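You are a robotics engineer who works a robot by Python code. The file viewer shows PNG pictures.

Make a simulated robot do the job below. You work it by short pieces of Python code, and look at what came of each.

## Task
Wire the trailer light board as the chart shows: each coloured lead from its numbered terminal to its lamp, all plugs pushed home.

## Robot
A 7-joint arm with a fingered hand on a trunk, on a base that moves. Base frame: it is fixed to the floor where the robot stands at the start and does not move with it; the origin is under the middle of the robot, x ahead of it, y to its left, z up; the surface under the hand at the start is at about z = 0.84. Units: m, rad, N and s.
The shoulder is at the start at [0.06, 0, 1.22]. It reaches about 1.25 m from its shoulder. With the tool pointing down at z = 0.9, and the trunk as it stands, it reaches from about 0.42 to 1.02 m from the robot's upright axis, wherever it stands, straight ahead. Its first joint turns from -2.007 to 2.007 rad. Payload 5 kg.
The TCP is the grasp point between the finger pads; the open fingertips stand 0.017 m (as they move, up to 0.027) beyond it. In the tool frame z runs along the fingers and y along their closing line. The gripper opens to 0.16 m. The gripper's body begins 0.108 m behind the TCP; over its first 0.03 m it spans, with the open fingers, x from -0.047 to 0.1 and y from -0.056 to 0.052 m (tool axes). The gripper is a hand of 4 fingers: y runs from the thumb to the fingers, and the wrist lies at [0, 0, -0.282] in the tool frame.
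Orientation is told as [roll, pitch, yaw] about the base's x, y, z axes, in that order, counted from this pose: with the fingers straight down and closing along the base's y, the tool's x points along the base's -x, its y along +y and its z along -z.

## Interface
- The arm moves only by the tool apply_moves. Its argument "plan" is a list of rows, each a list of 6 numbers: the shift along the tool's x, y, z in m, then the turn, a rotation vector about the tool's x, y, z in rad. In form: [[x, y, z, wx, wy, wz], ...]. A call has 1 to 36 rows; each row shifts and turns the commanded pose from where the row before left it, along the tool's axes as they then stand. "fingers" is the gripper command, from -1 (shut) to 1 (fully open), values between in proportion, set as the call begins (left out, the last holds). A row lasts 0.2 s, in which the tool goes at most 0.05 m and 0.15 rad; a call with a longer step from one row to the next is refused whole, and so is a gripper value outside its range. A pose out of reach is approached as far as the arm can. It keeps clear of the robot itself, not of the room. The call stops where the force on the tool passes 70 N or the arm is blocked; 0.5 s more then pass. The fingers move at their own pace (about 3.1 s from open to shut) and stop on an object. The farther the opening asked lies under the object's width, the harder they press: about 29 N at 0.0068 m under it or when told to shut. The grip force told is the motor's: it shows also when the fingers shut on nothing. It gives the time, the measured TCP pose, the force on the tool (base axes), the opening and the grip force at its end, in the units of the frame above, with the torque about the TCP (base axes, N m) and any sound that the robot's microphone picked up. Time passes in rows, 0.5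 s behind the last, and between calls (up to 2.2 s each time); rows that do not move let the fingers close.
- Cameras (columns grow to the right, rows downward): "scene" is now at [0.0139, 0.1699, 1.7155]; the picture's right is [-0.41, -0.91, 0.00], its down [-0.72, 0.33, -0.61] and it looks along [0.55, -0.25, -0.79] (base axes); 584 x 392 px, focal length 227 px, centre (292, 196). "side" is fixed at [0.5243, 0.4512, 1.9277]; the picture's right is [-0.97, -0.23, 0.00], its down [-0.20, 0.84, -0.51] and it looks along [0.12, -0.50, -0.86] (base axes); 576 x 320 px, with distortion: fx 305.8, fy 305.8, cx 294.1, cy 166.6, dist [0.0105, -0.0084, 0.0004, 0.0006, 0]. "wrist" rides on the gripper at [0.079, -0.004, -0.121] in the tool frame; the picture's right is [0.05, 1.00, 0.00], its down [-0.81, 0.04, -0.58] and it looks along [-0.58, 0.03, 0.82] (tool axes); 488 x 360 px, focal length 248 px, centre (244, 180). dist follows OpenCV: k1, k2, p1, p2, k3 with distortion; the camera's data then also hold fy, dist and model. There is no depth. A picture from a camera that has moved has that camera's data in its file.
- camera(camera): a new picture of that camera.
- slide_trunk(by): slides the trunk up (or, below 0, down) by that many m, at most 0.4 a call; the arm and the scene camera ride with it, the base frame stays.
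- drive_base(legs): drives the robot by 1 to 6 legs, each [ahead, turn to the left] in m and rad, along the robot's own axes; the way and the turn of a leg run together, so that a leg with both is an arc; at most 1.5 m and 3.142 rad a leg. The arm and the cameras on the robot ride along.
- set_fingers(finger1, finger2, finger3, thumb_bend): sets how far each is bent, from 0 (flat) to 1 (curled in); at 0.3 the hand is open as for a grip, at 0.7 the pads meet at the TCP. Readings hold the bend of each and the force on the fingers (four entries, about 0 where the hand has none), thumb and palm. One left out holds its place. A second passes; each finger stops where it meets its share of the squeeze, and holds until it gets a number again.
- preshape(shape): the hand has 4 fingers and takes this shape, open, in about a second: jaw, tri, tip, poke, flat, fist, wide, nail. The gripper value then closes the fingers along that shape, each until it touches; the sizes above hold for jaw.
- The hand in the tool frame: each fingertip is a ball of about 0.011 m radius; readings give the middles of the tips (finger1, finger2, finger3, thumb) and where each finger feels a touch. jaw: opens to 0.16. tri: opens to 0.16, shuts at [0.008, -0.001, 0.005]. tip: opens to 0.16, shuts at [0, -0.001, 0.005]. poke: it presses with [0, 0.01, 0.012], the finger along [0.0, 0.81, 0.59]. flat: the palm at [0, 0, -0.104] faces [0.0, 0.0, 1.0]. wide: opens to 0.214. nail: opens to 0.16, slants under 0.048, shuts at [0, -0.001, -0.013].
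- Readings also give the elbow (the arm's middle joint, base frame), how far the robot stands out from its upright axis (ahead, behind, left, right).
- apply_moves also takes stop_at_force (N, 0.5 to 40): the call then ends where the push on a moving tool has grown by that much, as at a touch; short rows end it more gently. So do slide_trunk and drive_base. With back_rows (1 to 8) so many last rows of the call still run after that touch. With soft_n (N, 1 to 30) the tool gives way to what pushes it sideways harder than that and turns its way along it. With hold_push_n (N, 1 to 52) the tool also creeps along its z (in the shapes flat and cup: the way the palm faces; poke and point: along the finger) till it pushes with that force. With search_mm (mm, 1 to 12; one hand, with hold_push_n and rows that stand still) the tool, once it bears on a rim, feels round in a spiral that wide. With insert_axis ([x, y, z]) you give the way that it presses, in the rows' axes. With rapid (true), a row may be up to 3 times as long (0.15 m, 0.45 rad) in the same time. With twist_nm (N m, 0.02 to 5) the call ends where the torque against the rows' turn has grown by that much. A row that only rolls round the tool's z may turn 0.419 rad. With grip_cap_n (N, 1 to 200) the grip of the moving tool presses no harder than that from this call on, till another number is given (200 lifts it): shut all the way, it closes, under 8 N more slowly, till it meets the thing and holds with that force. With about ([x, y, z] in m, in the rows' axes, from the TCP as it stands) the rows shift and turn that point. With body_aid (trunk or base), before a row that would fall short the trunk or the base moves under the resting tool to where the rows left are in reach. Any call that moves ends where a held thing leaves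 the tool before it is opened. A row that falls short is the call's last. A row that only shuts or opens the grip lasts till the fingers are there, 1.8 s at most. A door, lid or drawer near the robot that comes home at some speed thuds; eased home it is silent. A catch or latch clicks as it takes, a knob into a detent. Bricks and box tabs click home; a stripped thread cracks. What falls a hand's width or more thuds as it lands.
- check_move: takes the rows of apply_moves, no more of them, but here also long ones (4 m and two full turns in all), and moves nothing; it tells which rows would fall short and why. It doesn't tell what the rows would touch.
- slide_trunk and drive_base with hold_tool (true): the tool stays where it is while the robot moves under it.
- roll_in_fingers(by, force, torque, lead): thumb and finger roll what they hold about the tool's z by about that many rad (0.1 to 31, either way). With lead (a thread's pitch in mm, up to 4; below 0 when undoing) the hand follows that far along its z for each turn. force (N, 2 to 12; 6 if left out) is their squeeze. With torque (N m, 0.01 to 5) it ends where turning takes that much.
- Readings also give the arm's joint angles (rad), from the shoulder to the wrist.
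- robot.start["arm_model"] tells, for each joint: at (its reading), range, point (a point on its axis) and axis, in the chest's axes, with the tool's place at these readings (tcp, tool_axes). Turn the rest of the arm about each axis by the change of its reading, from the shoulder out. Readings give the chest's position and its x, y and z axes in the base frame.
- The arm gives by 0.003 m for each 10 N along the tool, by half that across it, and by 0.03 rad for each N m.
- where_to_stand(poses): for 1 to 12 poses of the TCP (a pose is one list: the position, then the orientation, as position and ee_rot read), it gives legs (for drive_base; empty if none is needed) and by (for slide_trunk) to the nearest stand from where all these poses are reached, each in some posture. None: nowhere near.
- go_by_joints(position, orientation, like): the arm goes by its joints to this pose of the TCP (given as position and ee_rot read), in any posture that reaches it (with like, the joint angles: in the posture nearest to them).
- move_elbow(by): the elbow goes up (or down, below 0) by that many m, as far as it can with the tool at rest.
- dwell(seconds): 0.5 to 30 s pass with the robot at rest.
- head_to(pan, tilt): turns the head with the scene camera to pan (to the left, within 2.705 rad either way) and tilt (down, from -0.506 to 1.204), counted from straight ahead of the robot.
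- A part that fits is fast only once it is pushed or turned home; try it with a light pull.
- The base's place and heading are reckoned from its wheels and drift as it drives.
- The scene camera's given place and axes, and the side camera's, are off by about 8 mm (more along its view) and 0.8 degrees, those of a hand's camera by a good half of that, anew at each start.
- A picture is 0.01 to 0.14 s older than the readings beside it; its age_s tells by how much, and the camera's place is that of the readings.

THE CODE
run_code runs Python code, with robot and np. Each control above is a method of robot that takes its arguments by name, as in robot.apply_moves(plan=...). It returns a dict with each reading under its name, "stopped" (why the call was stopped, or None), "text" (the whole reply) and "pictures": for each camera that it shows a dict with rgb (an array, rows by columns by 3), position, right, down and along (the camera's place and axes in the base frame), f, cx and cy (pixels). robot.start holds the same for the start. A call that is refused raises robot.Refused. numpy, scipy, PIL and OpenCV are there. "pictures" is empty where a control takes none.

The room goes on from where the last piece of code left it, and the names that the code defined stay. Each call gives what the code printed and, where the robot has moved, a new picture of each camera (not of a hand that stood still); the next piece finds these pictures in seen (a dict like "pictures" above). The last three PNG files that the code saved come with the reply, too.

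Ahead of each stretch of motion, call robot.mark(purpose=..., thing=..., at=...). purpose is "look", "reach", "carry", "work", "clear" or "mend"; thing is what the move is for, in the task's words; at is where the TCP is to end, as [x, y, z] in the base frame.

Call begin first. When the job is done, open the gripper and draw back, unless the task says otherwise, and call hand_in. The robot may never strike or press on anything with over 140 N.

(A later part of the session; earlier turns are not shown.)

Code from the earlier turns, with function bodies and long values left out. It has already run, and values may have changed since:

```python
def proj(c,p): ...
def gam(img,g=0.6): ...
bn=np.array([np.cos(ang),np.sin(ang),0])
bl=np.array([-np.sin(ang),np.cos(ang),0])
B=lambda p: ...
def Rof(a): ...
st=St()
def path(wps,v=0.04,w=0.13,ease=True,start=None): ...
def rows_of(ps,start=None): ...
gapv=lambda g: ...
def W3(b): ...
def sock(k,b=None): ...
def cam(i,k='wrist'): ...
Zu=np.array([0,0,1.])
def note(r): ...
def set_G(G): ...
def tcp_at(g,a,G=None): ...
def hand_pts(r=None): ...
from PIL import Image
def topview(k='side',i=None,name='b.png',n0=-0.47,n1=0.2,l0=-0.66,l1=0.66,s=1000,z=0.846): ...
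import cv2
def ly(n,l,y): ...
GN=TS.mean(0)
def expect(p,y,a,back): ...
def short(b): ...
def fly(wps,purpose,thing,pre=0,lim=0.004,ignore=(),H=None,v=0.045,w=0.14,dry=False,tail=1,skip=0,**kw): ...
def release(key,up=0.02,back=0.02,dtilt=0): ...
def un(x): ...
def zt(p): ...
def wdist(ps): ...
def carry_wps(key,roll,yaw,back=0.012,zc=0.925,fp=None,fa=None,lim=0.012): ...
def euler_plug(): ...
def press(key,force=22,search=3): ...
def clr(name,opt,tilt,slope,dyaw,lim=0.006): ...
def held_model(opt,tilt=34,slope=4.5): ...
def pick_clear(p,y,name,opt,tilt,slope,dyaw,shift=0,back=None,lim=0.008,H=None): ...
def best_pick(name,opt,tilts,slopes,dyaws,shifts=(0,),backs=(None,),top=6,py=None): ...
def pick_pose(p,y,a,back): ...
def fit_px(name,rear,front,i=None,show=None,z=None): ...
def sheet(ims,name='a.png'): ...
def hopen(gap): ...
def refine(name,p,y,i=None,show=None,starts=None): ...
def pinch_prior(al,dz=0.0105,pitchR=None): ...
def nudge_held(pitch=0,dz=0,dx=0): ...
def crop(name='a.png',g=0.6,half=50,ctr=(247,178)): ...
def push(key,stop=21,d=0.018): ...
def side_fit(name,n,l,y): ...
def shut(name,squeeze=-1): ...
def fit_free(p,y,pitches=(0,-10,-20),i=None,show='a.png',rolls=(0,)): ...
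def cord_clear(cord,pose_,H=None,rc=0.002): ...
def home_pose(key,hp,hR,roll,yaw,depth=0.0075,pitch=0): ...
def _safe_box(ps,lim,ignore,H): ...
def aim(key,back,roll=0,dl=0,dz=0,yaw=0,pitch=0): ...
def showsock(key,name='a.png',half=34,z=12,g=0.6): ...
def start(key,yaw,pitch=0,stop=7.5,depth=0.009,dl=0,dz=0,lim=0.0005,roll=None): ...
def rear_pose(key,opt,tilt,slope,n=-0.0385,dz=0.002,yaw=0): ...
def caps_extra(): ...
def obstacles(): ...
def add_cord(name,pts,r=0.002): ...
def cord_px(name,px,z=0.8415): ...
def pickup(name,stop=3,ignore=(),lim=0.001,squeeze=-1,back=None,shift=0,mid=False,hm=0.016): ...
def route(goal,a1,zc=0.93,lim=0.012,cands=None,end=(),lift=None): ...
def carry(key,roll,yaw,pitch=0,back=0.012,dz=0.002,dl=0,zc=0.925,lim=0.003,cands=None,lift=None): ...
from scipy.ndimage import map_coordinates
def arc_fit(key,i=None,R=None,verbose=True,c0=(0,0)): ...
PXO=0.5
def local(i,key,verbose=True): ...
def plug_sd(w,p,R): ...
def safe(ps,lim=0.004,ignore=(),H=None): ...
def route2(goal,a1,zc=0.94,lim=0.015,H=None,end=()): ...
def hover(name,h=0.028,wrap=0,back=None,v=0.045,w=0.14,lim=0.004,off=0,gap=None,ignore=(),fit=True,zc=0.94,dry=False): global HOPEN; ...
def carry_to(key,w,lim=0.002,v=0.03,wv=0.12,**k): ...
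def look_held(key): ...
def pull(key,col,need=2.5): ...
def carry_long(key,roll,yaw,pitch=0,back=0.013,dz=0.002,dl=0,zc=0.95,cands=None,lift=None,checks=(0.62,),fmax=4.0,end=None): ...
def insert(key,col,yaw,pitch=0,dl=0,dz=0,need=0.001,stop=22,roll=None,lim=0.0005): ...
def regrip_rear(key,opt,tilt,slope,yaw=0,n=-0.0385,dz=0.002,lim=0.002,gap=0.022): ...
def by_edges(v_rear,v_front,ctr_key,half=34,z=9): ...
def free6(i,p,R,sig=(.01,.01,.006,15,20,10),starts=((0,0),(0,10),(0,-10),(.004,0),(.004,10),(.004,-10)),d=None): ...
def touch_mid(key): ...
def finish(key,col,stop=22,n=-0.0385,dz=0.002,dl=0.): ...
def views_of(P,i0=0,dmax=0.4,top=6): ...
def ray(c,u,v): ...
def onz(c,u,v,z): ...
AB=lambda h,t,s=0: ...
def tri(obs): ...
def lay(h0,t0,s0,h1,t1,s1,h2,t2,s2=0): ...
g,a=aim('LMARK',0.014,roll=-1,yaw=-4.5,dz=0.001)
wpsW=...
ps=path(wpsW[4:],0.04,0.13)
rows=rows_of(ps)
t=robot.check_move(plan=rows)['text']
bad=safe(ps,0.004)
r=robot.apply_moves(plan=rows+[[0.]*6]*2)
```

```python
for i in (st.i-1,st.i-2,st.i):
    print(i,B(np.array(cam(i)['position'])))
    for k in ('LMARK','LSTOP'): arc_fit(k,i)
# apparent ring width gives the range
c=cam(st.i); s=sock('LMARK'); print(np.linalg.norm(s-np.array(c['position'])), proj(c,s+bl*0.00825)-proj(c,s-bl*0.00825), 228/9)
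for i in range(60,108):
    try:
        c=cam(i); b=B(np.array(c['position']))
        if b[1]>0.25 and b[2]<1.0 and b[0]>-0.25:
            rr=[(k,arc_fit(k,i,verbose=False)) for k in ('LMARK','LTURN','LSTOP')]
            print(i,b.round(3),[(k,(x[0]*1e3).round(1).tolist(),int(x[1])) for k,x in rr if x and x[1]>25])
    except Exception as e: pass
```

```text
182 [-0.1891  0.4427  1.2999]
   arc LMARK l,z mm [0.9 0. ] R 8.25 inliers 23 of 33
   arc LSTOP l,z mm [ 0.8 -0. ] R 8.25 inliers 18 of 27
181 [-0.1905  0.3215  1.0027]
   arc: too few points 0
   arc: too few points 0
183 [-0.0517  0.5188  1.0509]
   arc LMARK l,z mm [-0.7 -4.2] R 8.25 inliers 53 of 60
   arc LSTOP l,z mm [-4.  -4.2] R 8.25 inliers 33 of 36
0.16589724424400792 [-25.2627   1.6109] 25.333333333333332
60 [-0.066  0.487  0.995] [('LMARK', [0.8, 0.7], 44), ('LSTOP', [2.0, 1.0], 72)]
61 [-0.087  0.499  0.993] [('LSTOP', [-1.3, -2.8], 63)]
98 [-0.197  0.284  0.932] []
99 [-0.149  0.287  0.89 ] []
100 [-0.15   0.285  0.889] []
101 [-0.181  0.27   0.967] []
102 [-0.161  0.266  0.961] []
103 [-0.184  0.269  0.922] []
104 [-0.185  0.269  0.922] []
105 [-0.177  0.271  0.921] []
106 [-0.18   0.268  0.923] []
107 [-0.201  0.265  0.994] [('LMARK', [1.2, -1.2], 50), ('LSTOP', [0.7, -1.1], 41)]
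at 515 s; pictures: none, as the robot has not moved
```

```python
st.soff=-bl*0.0002-Zu*0.0003; nudge_held(dx=0.0004)
start('LMARK',-4,roll=-2,dz=0.0003)
```

```text
[184] t 517.2 stop stopped in row 9: the force on the tool changed by as much as was asked; the commanded pose now lies on the row's line, as far along as the tool got | G [0.8441 0.2975 0.8963] B [0.0018 0.5017 0.8963] angerr [-0.04  0.23 -0.07] read-cam [ 0.4  1.3 -1. ] F [-2.0, -2.6, -0.6] M [-0.04, 0.02, -0.01] gap 0.1306 gf 25.0 ff [0.0, 26.2, 0.0, 0.0, 23.3, 0.0]
    q [-1.11, 1.126, -0.813, 1.669, 0.429, 0.232, 2.234] elb [0.2944, 0.401, 1.4056]
    ['touch: [-, [0.0003, 0.005, -0.0026], -, [-0.0002, -0.0078, -0.0035]]', "stopped in row 9: the force on the tool changed by as much as was asked; the commanded pose now lies on the row's line, as far along as the tool got"]
   arc: too few points 0
   socket offset from 0 neighbours [0. 0.]
pin tip from LMARK: n 1.8 l 1.2 z 2.0 mm; roll,pitch,yaw [-2.1  0.2 -4.1]
at 517 s; pictures: scene, wrist, side, a.png
```

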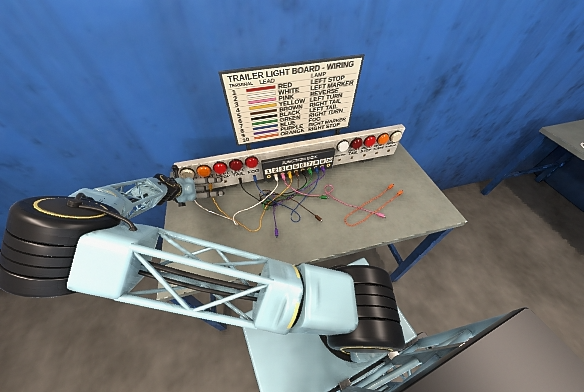

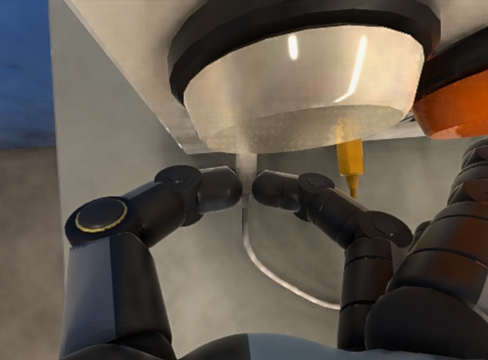

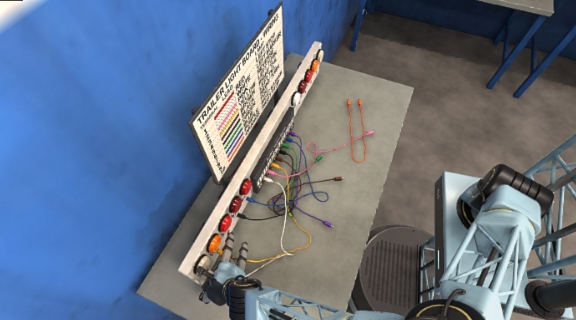

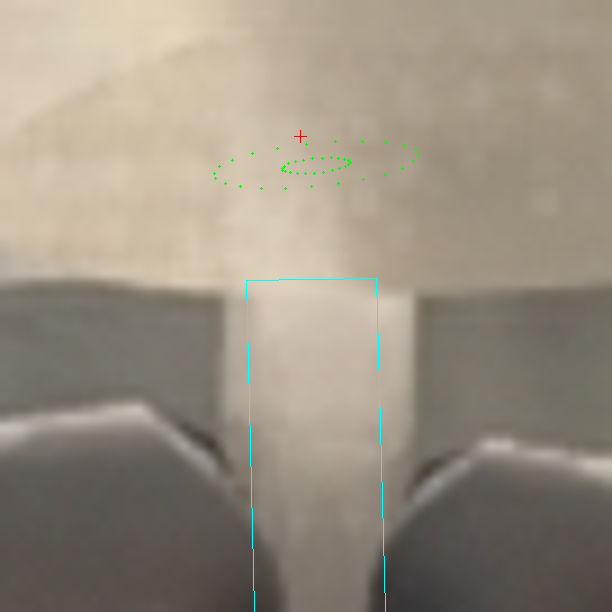

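```python
st.soff=-bl*0.0002-Zu*0.0003-bn*0.001
regrip_rear('LMARK','B',46,2,yaw=-2,dz=0.004,lim=0.002)
```

```text
[185] t 520.0 stop None | G [0.8032 0.3058 0.8967] B [-0.0399  0.5029  0.8967] angerr [-0.16 -0.06  0.33] read-cam [ 0.5  2.4 -0.1] F [-0.1, -0.3, 0.4] M [0.01, -0.01, -0.03] gap 0.0227 gf 0.2 ff [0.0, 0.0, 0.1, 0.1, 0.1, 0.0]
    q [-1.194, 1.192, -0.866, 1.745, 0.445, 0.065, 2.264] elb [0.2656, 0.4281, 1.3746]
   arc LMARK l,z mm [-1.1 -2.4] R 8.25 inliers 54 of 62
   tips [[-41.6, -20.2, 3.0], [-38.5, 23.6, 1.4]]
at 520 s; pictures: scene, wrist, side, a.png
```

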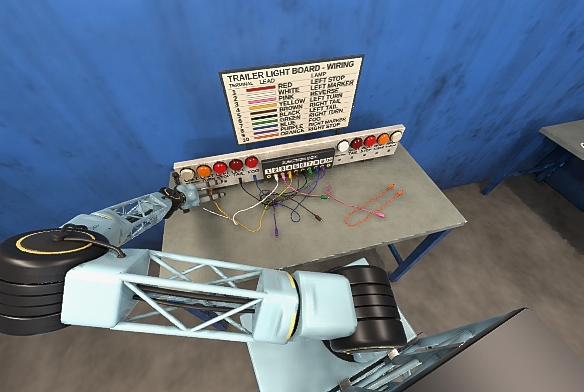

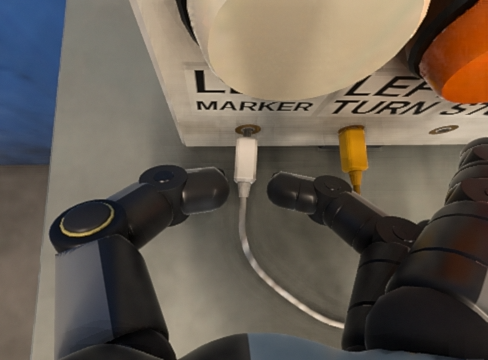

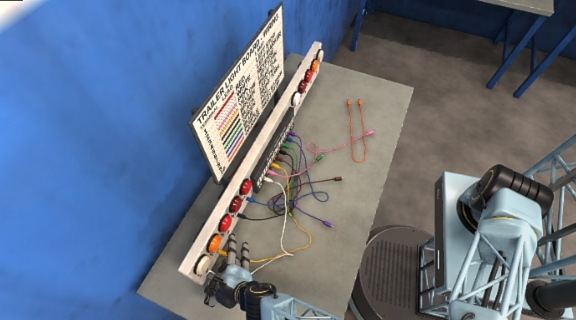

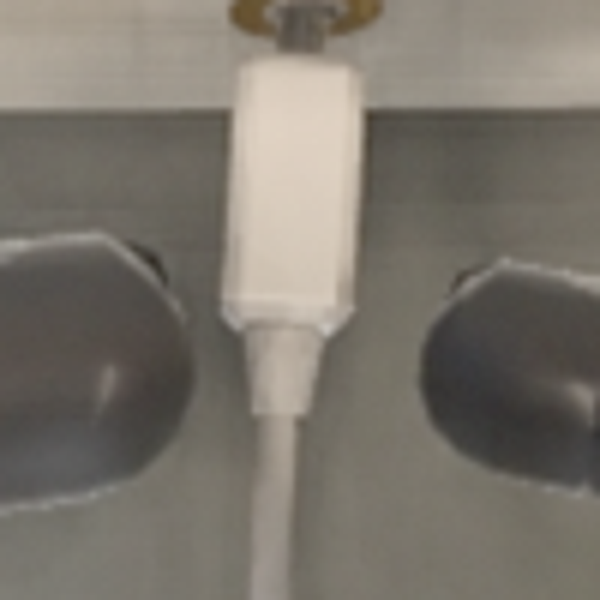

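```python
st.soff=-bl*0.0007-Zu*0.0005-bn*0.001; finish('LMARK','white',n=-0.039,dz=0.003,dl=0.0008)
```

```text
trim mm [-0.  -1.   0.1]
   squeeze 28.7 [0.19, 0.74, 0.18, 0.59]
[186] t 522.9 stop None | G [0.8028 0.3059 0.8969] B [-0.0403  0.503   0.8969] angerr [-0.15 -0.08  0.31] read-cam [ 0.6  2.4 -0.1] F [-3.6, 0.4, 0.3] M [-0.01, 0.01, 0.04] gap 0.1304 gf 23.0 ff [0.0, 23.1, 0.1, 0.1, 22.8, 0.0]
    q [-1.196, 1.192, -0.866, 1.747, 0.447, 0.065, 2.264] elb [0.2633, 0.4285, 1.3744]
    ['mean force: [-2.88, 0.64, -0.3]', 'touch: [-, [0.0033, 0.0048, -0.0034], -, [0.002, -0.008, -0.0034]]']
   pinch at [-30.7   3.   -1.5] centring [-2.4  1.6]
[187] t 525.2 stop stopped in row 9: the force on the tool changed by as much as was asked; the commanded pose now lies on the row's line, as far along as the tool got | G [0.8101 0.305  0.8982] B [-0.033   0.5034  0.8982] angerr [-0.28  0.08  0.74] read-cam [-0.6  0.1  1.2] F [-7.0, 0.6, 3.1] M [0.0, -0.11, 0.08] gap 0.1305 gf 27.1 ff [0.1, 27.3, 0.0, 0.0, 26.1, 0.0]
    q [-1.18, 1.189, -0.86, 1.737, 0.445, 0.061, 2.246] elb [0.2699, 0.4238, 1.3756]
    ['touch: [-, [0.0012, 0.0059, -0.0049], -, [0.0028, -0.0084, -0.0037]]', 'heard: snap', "stopped in row 9: the force on the tool changed by as much as was asked; the commanded pose now lies on the row's line, as far along as the tool got"]
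   moved n,l,z mm [7.3 0.4 1.3] SNAP
[188] t 526.2 stop None | G [0.8083 0.3042 0.8992] B [-0.0346  0.5023  0.8992] angerr [-0.22  0.18  0.56] read-cam [-0.3  1.2 -1. ] F [3.6, -2.1, 1.0] M [0.03, -0.04, -0.02] gap 0.1303 gf 21.5 ff [0.0, 21.9, 0.1, 0.0, 21.4, 0.0]
    q [-1.183, 1.187, -0.862, 1.74, 0.447, 0.065, 2.246] elb [0.2691, 0.4257, 1.3764]
    ['mean force: [3.91, -0.92, 1.08]', 'touch: [-, [0.0023, 0.0056, -0.0042], -, [0.0035, -0.0083, -0.0044]]']
   pull N 3.9 hand came back mm 1.6
at 526 s; pictures: scene, wrist, side, a.png
```

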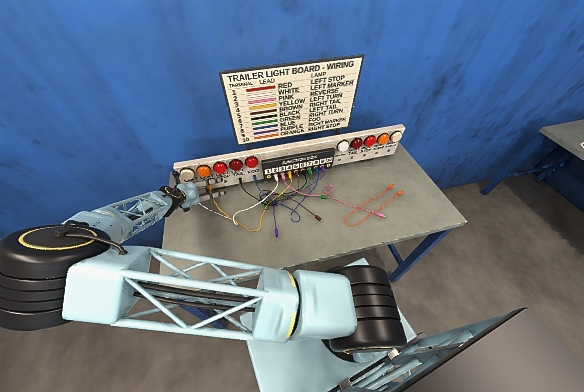

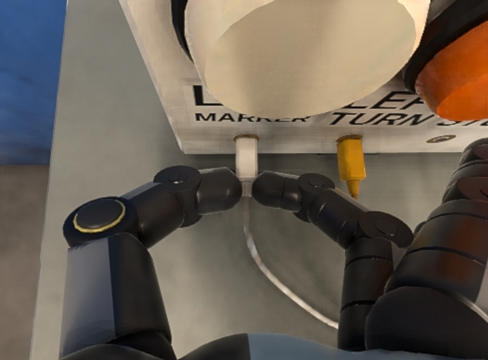

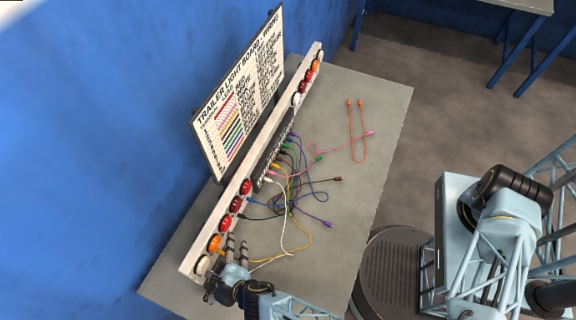

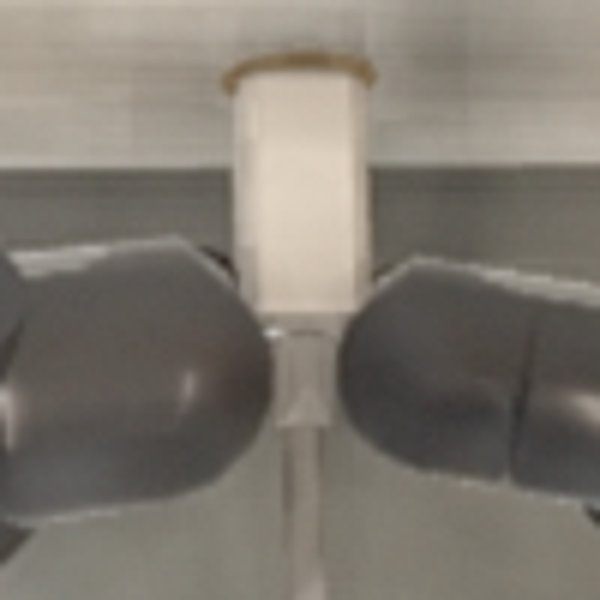

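```python
def wtop(i,n0,n1,l0,l1,s=3600,z=0.848,g=0.65):
    c=cam(i); L,N=np.meshgrid(np.arange(l1,l0,-1/s),np.arange(n1,n0,-1/s))
    Pw=W3([0,0,z])+N[...,None]*bn+L[...,None]*bl; d=Pw.reshape(-1,3)-np.array(c['position']); ok=(d@np.array(c['along'])>0.02).reshape(N.shape)
    uv=proj(c,Pw.reshape(-1,3)).reshape(*N.shape,2).astype(np.float32); uv[~ok]=-9
    return cv2.remap(gam(c['rgb'],g),uv[...,0],uv[...,1],cv2.INTER_CUBIC)
Pc=W3([-0.13,0.16,0.85]); print(views_of(Pc,128,dmax=0.5,top=60))
Image.fromarray(wtop(174,-0.25,-0.03,-0.1,0.27)).save('a.png')
Image.fromarray(wtop(176,-0.33,-0.03,-0.2,0.27,s=2900)).save('b.png')
Image.fromarray(wtop(181,-0.22,-0.03,0.05,0.3,s=5000)).save('c.png')
```

```text
[(0.164, 173, 150, 263), (0.189, 161, 107, 324), (0.19, 158, 106, 304), (0.19, 159, 111, 310), (0.19, 160, 111, 316), (0.19, 162, 109, 320), (0.19, 170, 167, 296), (0.192, 172, 165, 304), (0.194, 169, 163, 295), (0.194, 171, 162, 307), (0.2, 174, 144, 193), (0.206, 163, 106, 261), (0.208, 167, 184, 274), (0.211, 156, 132, 278), (0.212, 157, 135, 299), (0.216, 168, 186, 292), (0.229, 180, 429, 193), (0.23, 181, 428, 194), (0.246, 179, 402, 191), (0.48, 176, 160, 19)]
at 526 s; pictures: a.png, b.png, c.png
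```

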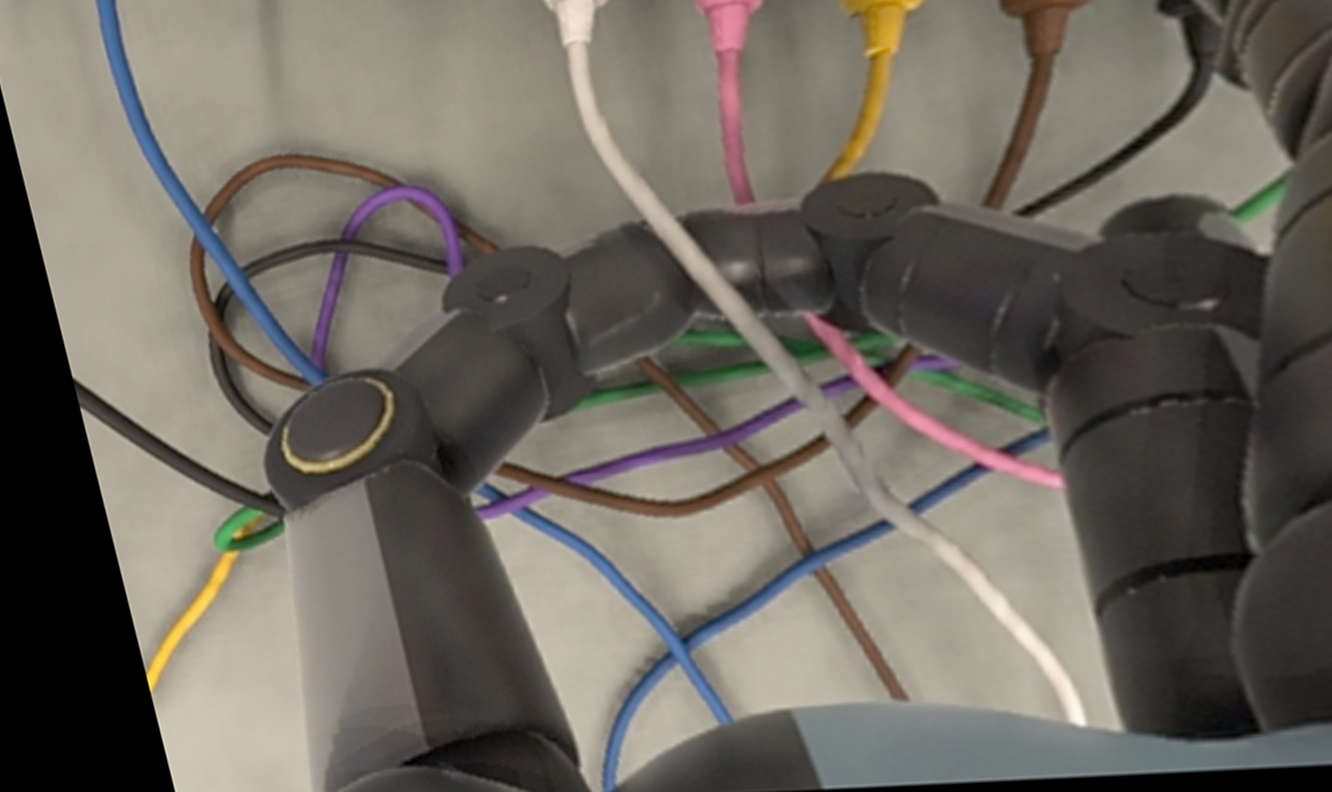

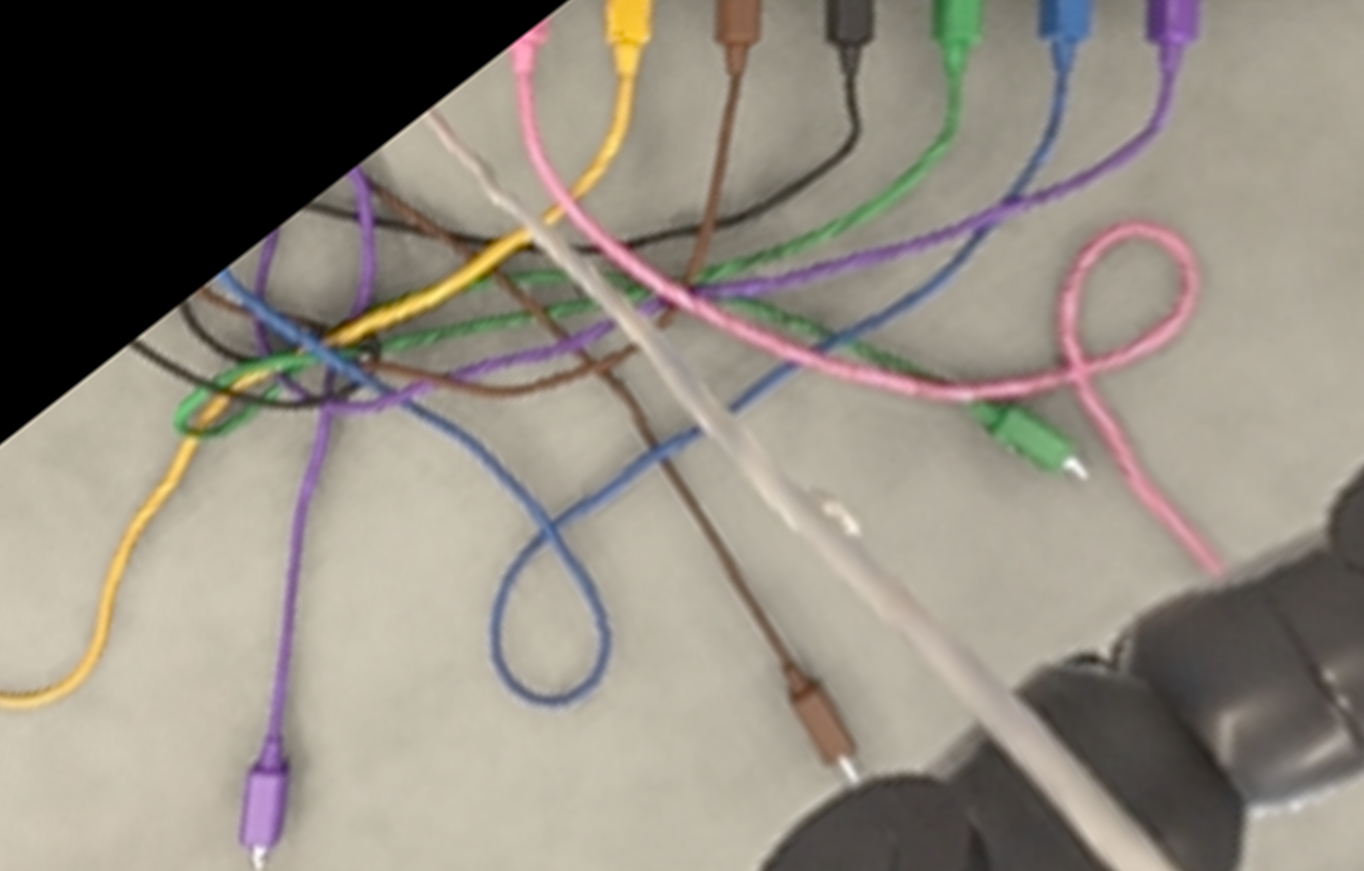

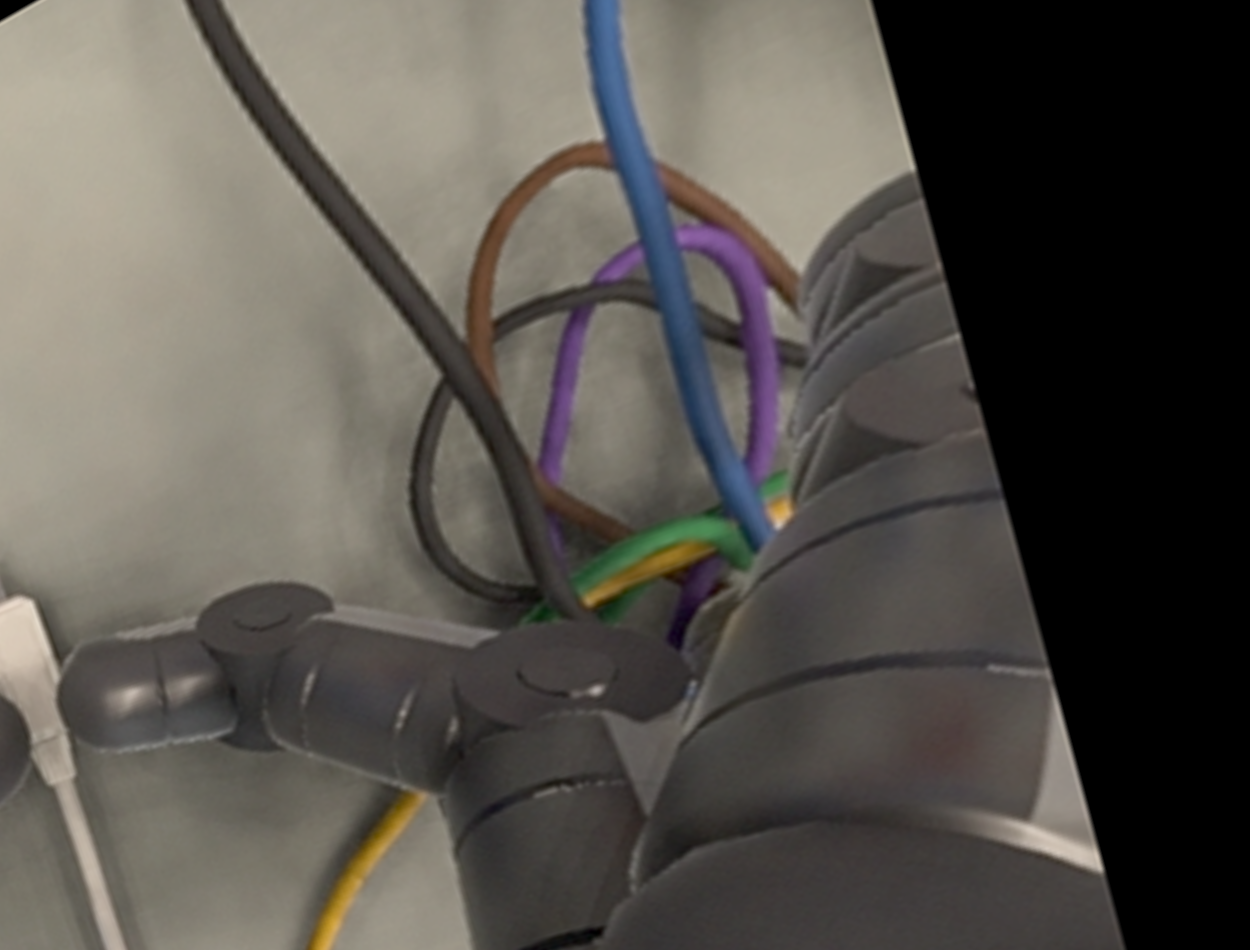

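```python
Pc=W3([-0.155,0.15,0.852])
def zoomP(i,Pw,half,size=640,g=0.55):
    c=cam(i); u,v=proj(c,Pw); d=np.linalg.norm(Pw-np.array(c['position'])); h=half*248/d
    return Image.fromarray(gam(c['rgb'],g)).resize((size,size),Image.BICUBIC,box=(max(0,u-h),max(0,v-h),min(488,u+h),min(360,v+h)))
S_=Image.new('RGB',(1280,1280))
for j,i in enumerate((173,168,167,179)): S_.paste(zoomP(i,Pc,0.06),(640*(j%2),640*(j//2)))
S_.save('a.png')
S_=Image.new('RGB',(1280,640))
for j,i in enumerate((182,176)): S_.paste(zoomP(i,Pc,0.09),(640*(j%2),640*(j//2)))
S_.save('b.png')
print(views_of(Pc,100,dmax=0.6,top=90))
```

```text
[(0.172, 173, 168, 304), (0.201, 174, 149, 229), (0.211, 163, 122, 296), (0.218, 156, 148, 311), (0.218, 167, 200, 303), (0.227, 168, 202, 321), (0.23, 108, 167, 102), (0.23, 180, 435, 230), (0.231, 181, 434, 231), (0.247, 179, 407, 224), (0.477, 176, 157, 38), (0.536, 182, 292, 127)]
at 526 s; pictures: a.png, b.png
```

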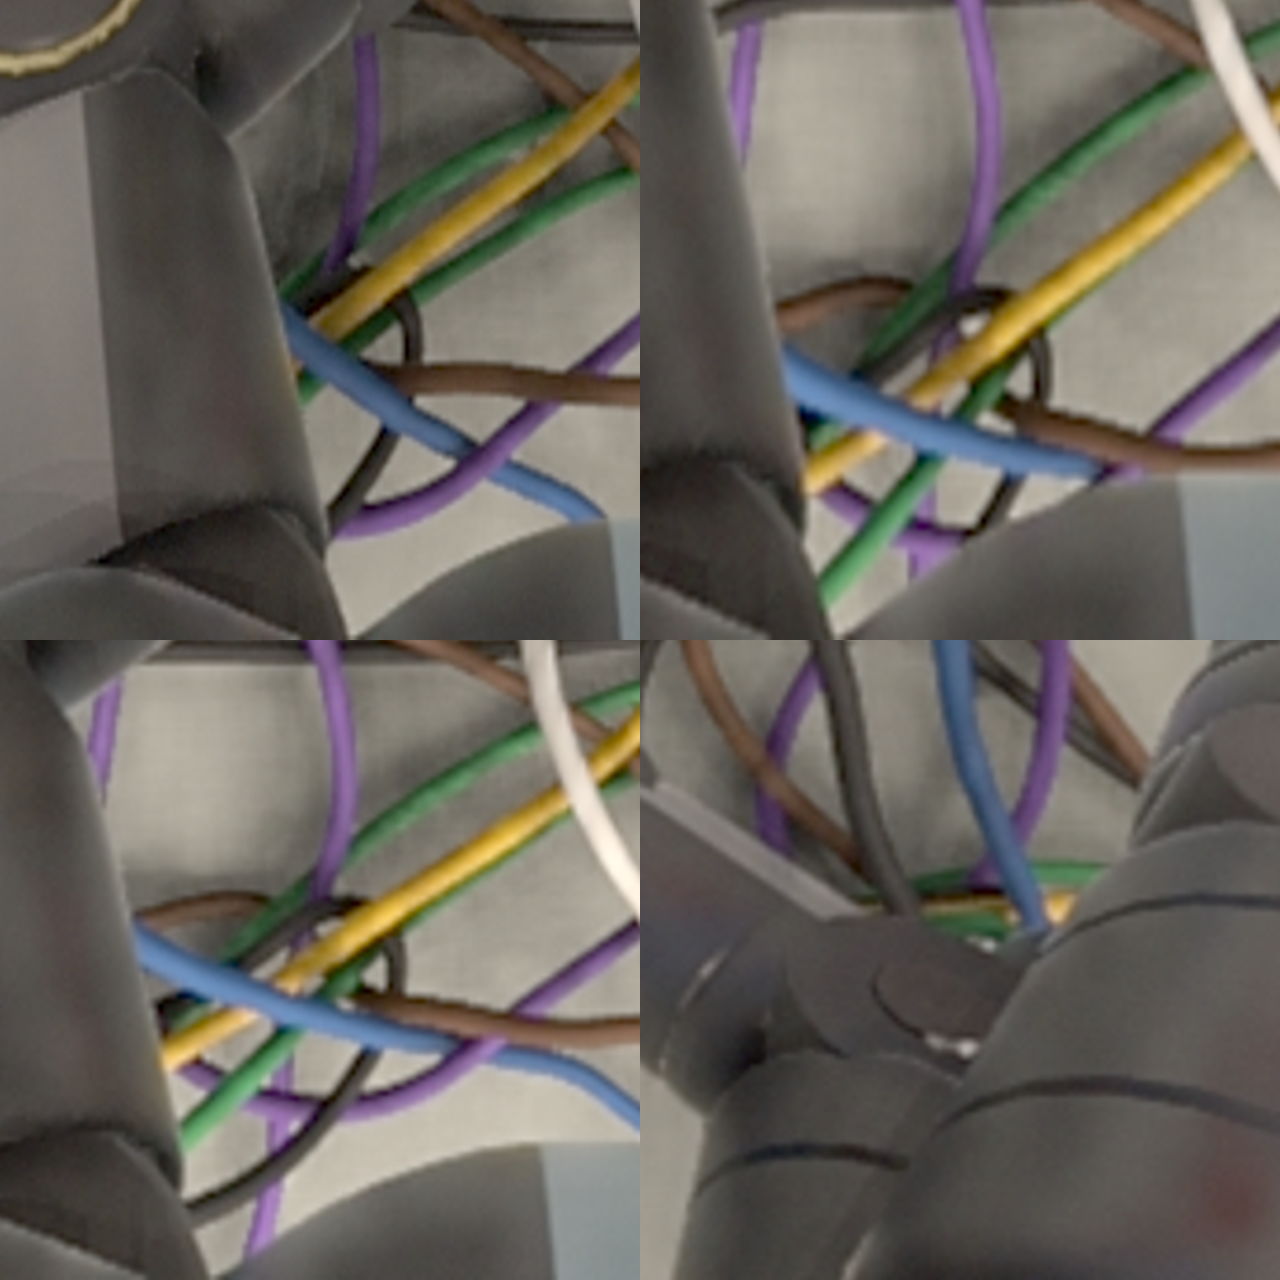

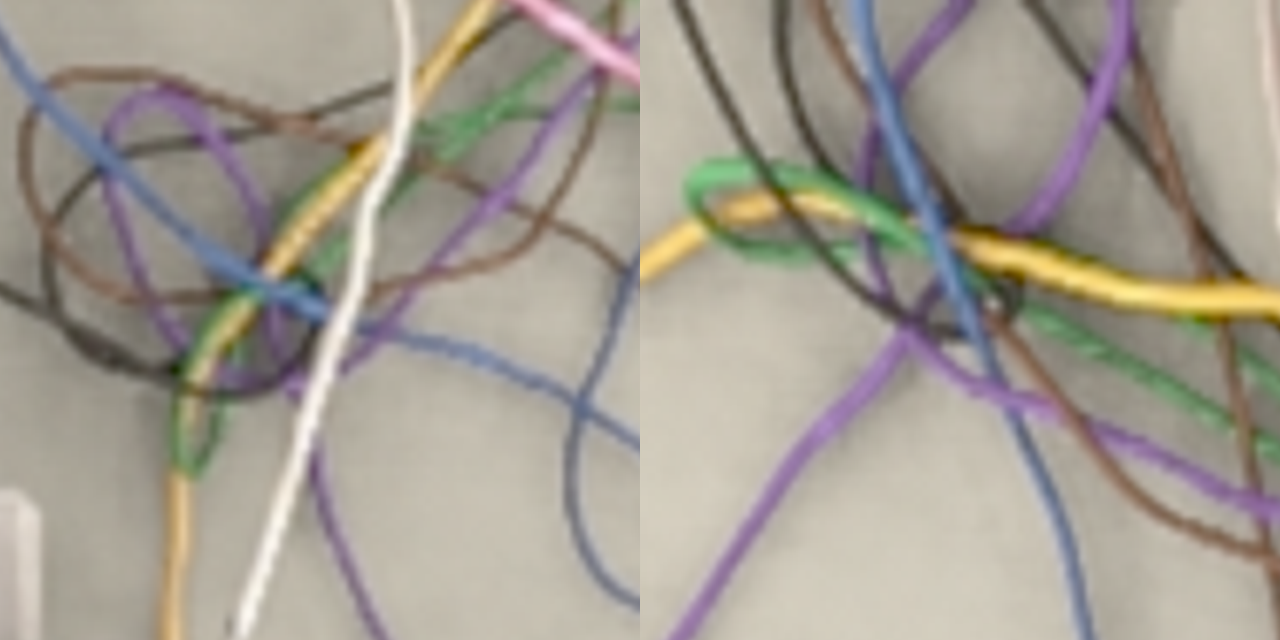

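```python
st.thing="white lead's second plug"
release('LMARK',up=0.025,back=0.03); HOPEN=hand_pts()
st.thing="purple lead's cord, to undo its hitch in the clump"
set_G(GN); g=W3([-0.115,0.165,0.945]); a=AB(0,28,3)
fly([(W3([-0.11,0.35,0.955]),AB(-2,36,3)),(g,a)],'reach',st.thing,H=hopen(0.07),tail=2,fingers=gapv(0.075))
Image.fromarray(wtop(st.i,-0.23,-0.02,0.02,0.3,s=4600)).save('a.png')
```

```text
[189] t 529.0 stop None | G [0.7763 0.31   0.9241] B [-0.0672  0.5025  0.9241] angerr [-0.17  0.18  0.16] read-cam [ 0.8 -0.5 -2.3] F [0.4, 0.2, -0.4] M [-0.03, 0.0, 0.0] gap 0.0225 gf 0.1 ff [0.1, 0.0, 0.0, 0.1, 0.0, 0.1]
    q [-1.255, 1.143, -0.894, 1.813, 0.459, 0.075, 2.248] elb [0.2354, 0.4325, 1.396]
[190] t 531.6 stop None | G [ 0.6738 -0.014   0.9412] B [-0.1128  0.1658  0.9412] angerr [ 0.37 -0.05  0.  ] read-cam [-1.   1.3 -0.1] F [-0.7, 0.5, 0.0] M [0.02, 0.0, 0.0] gap 0.0752 gf 0.1 ff [0.0, 0.1, 0.0, 0.0, 0.1, 0.1]
    q [-0.471, 0.651, -0.461, 2.241, -0.082, -0.131, 1.993] elb [0.363, 0.1338, 1.5882]
    ['mean force: [0.12, -0.03, -0.29]']
at 532 s; pictures: scene, wrist, side, a.png
```

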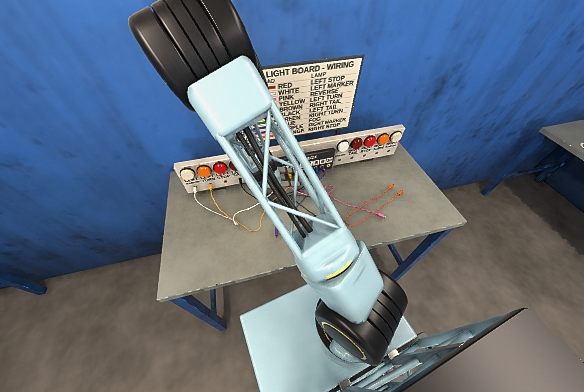

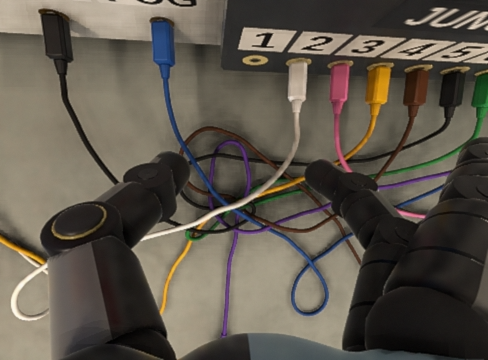

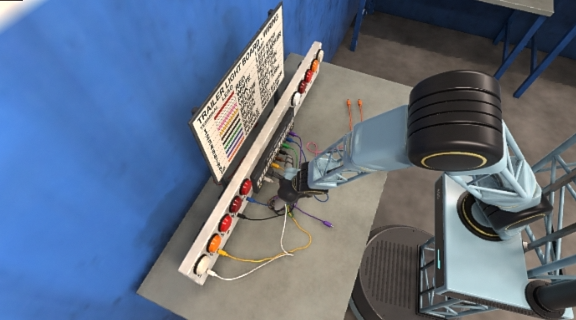

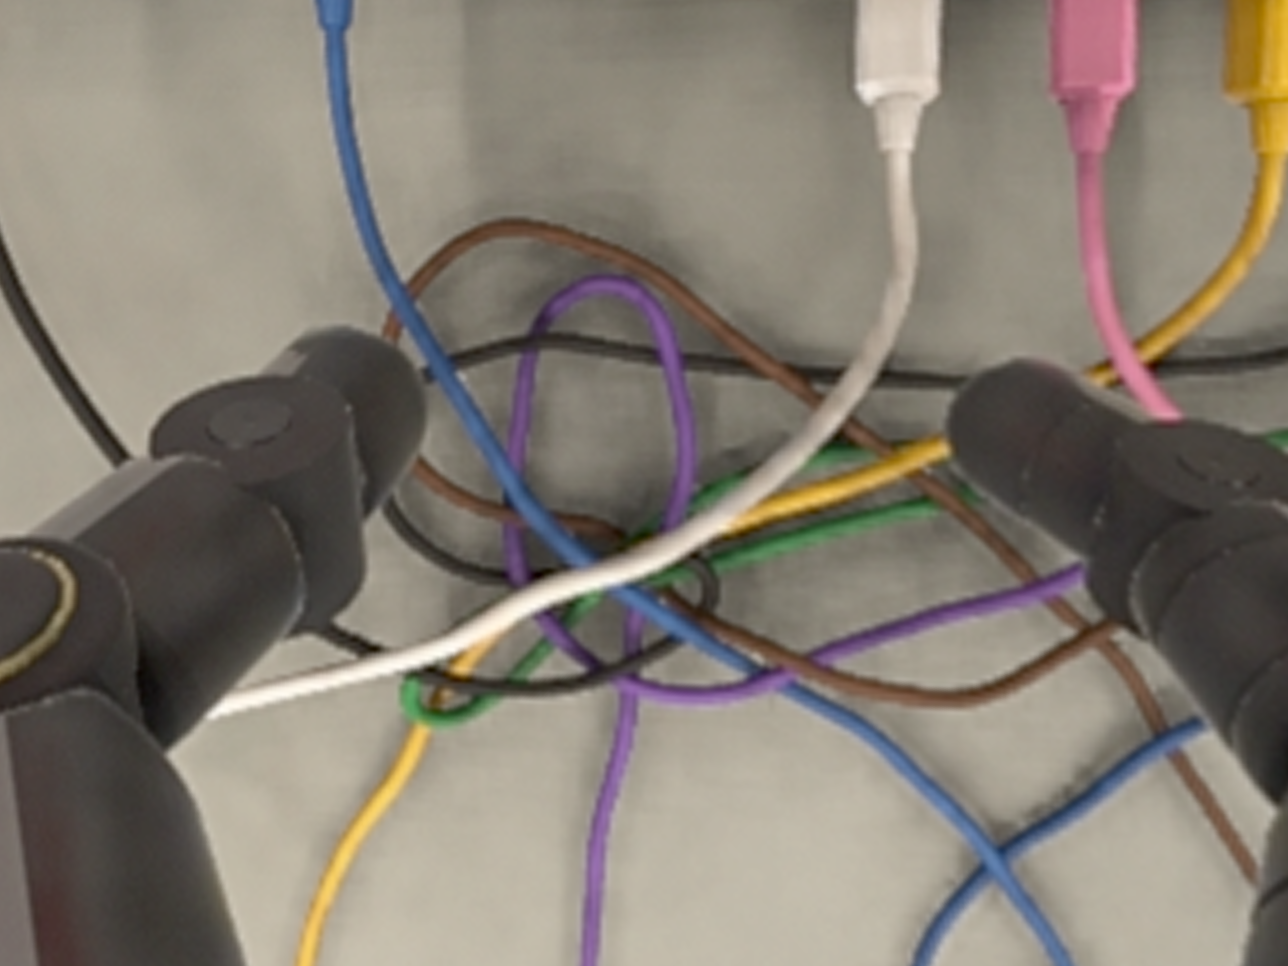

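```python
I0=st.i
accw=np.mean([robot.camera(camera='wrist')['pictures']['wrist']['rgb'].astype(float) for _ in range(8)],0).astype(np.uint8)
Image.fromarray(gam(accw,0.55)).resize((1320,1210),Image.LANCZOS,box=(170,130,290,240)).save('a.png')
def purple_l(i,n,z,l0=0.135,l1=0.168):
    c=cam(i); ls=np.arange(l0,l1,0.0002); uv=proj(c,np.array([W3([n,l,z]) for l in ls]))-PXO
    col=np.stack([map_coordinates(c['rgb'][...,k].astype(float),uv.T[::-1],order=1) for k in range(3)],1); w=np.clip((col[:,2]-col[:,1])/(col.mean(1)+15)-0.15,0,None)
    return round((w*ls).sum()/max(w.sum(),1e-9)*1e3,1),round(w.max(),2)
for n in (-0.092,-0.105,-0.113,-0.122):
    print(n,[(z,purple_l(I0,n,z)[0],purple_l(182,n,z)[0],purple_l(181,n,z)[0]) for z in (0.842,0.848,0.854,0.86)])
print(zt(W3([-0.11,0.15,0.84])), B(np.array(cam(I0)['position'])))
```

```text
-0.092 [(0.842, np.float64(154.7), np.float64(149.1), np.float64(148.5)), (0.848, np.float64(155.5), np.float64(153.2), np.float64(156.4)), (0.854, np.float64(156.2), np.float64(157.3), np.float64(156.1)), (0.86, np.float64(157.0), np.float64(161.5), np.float64(164.4))]
-0.105 [(0.842, np.float64(151.5), np.float64(145.8), np.float64(145.8)), (0.848, np.float64(152.2), np.float64(149.8), np.float64(152.0)), (0.854, np.float64(152.9), np.float64(153.9), np.float64(156.0)), (0.86, np.float64(153.7), np.float64(157.9), np.float64(161.5))]
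-0.113 [(0.842, np.float64(149.9), np.float64(145.3), np.float64(145.1)), (0.848, np.float64(150.7), np.float64(149.2), np.float64(152.1)), (0.854, np.float64(151.5), np.float64(153.1), np.float64(158.1)), (0.86, np.float64(152.3), np.float64(157.1), np.float64(160.1))]
-0.122 [(0.842, np.float64(149.4), np.float64(157.1), np.float64(144.6)), (0.848, np.float64(150.3), np.float64(151.7), np.float64(150.9)), (0.854, np.float64(151.3), np.float64(153.3), np.float64(157.9)), (0.86, np.float64(152.3), np.float64(157.1), np.float64(160.7))]
0.8398831986493628 [-0.0888  0.1862  1.0863]
at 532 s; pictures: a.png
```

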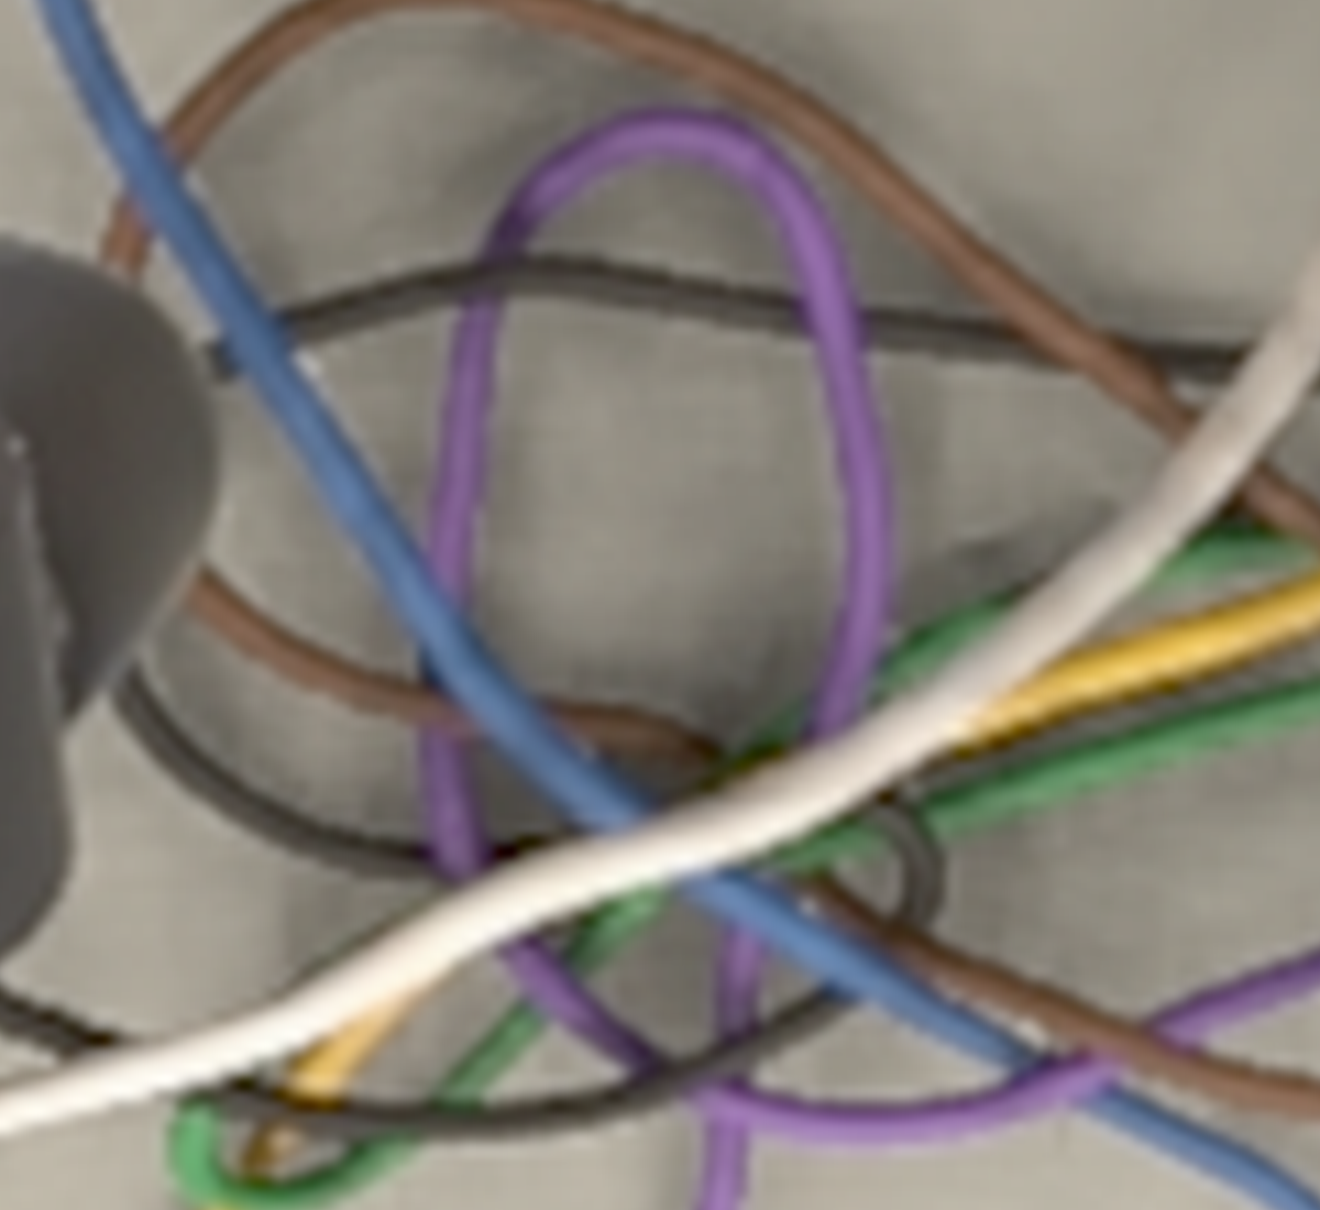

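```python
print(st.log[-18]['bend'],st.log[-18]['finger_gap'])
a=AB(0,22,9); g=W3([-0.102,0.157,0.8605]); H=hopen(0.012)
ps=path([(g+Zu*0.04+bn*0.008,a),(g+Zu*0.012+bn*0.003,a)],0.02,0.09); n=len(ps)
ps2=[(ps[-1][0]+(g-Rof(a)@GN-ps[-1][0])*j/4,ps[-1][1]) for j in range(1,5)]
print(short(safe(ps+ps2,0.012,(),H)))
robot.mark(purpose='reach',thing=st.thing,at=tcp_at(g,a))
rows=rows_of(ps+ps2)
r=robot.apply_moves(plan=[[0.]*6]*2+rows[:n]+[[0.]*6],fingers=gapv(0.012)); st.a=np.array(a); note(r); crop(half=70,ctr=(250,195))
Image.fromarray(wtop(st.i,-0.17,-0.04,0.07,0.24,s=6000,z=0.851)).save('b.png')
```

```text
[0.0, 0.72, 0.01, 0.57] 0.0136
{'th-table': 5.7, 'th2-table': 4.2, 'f1-plug4': 9.7, 'f1-plug5': 11.0}
[191] t 535.2 stop None | G [ 0.685  -0.0252  0.8741] B [-0.0999  0.1567  0.8741] angerr [-0.09 -0.21 -0.36] read-cam [-0.6  0.6  0.7] F [2.1, -0.8, 0.8] M [-0.01, 0.01, -0.04] gap 0.0119 gf 0.0 ff [0.0, 0.0, 0.0, 0.0, 0.1, 0.1]
    q [-0.504, 0.829, -0.487, 2.119, -0.037, -0.03, 1.983] elb [0.4128, 0.1745, 1.5236]
at 535 s; pictures: scene, wrist, side, a.png, b.png
```

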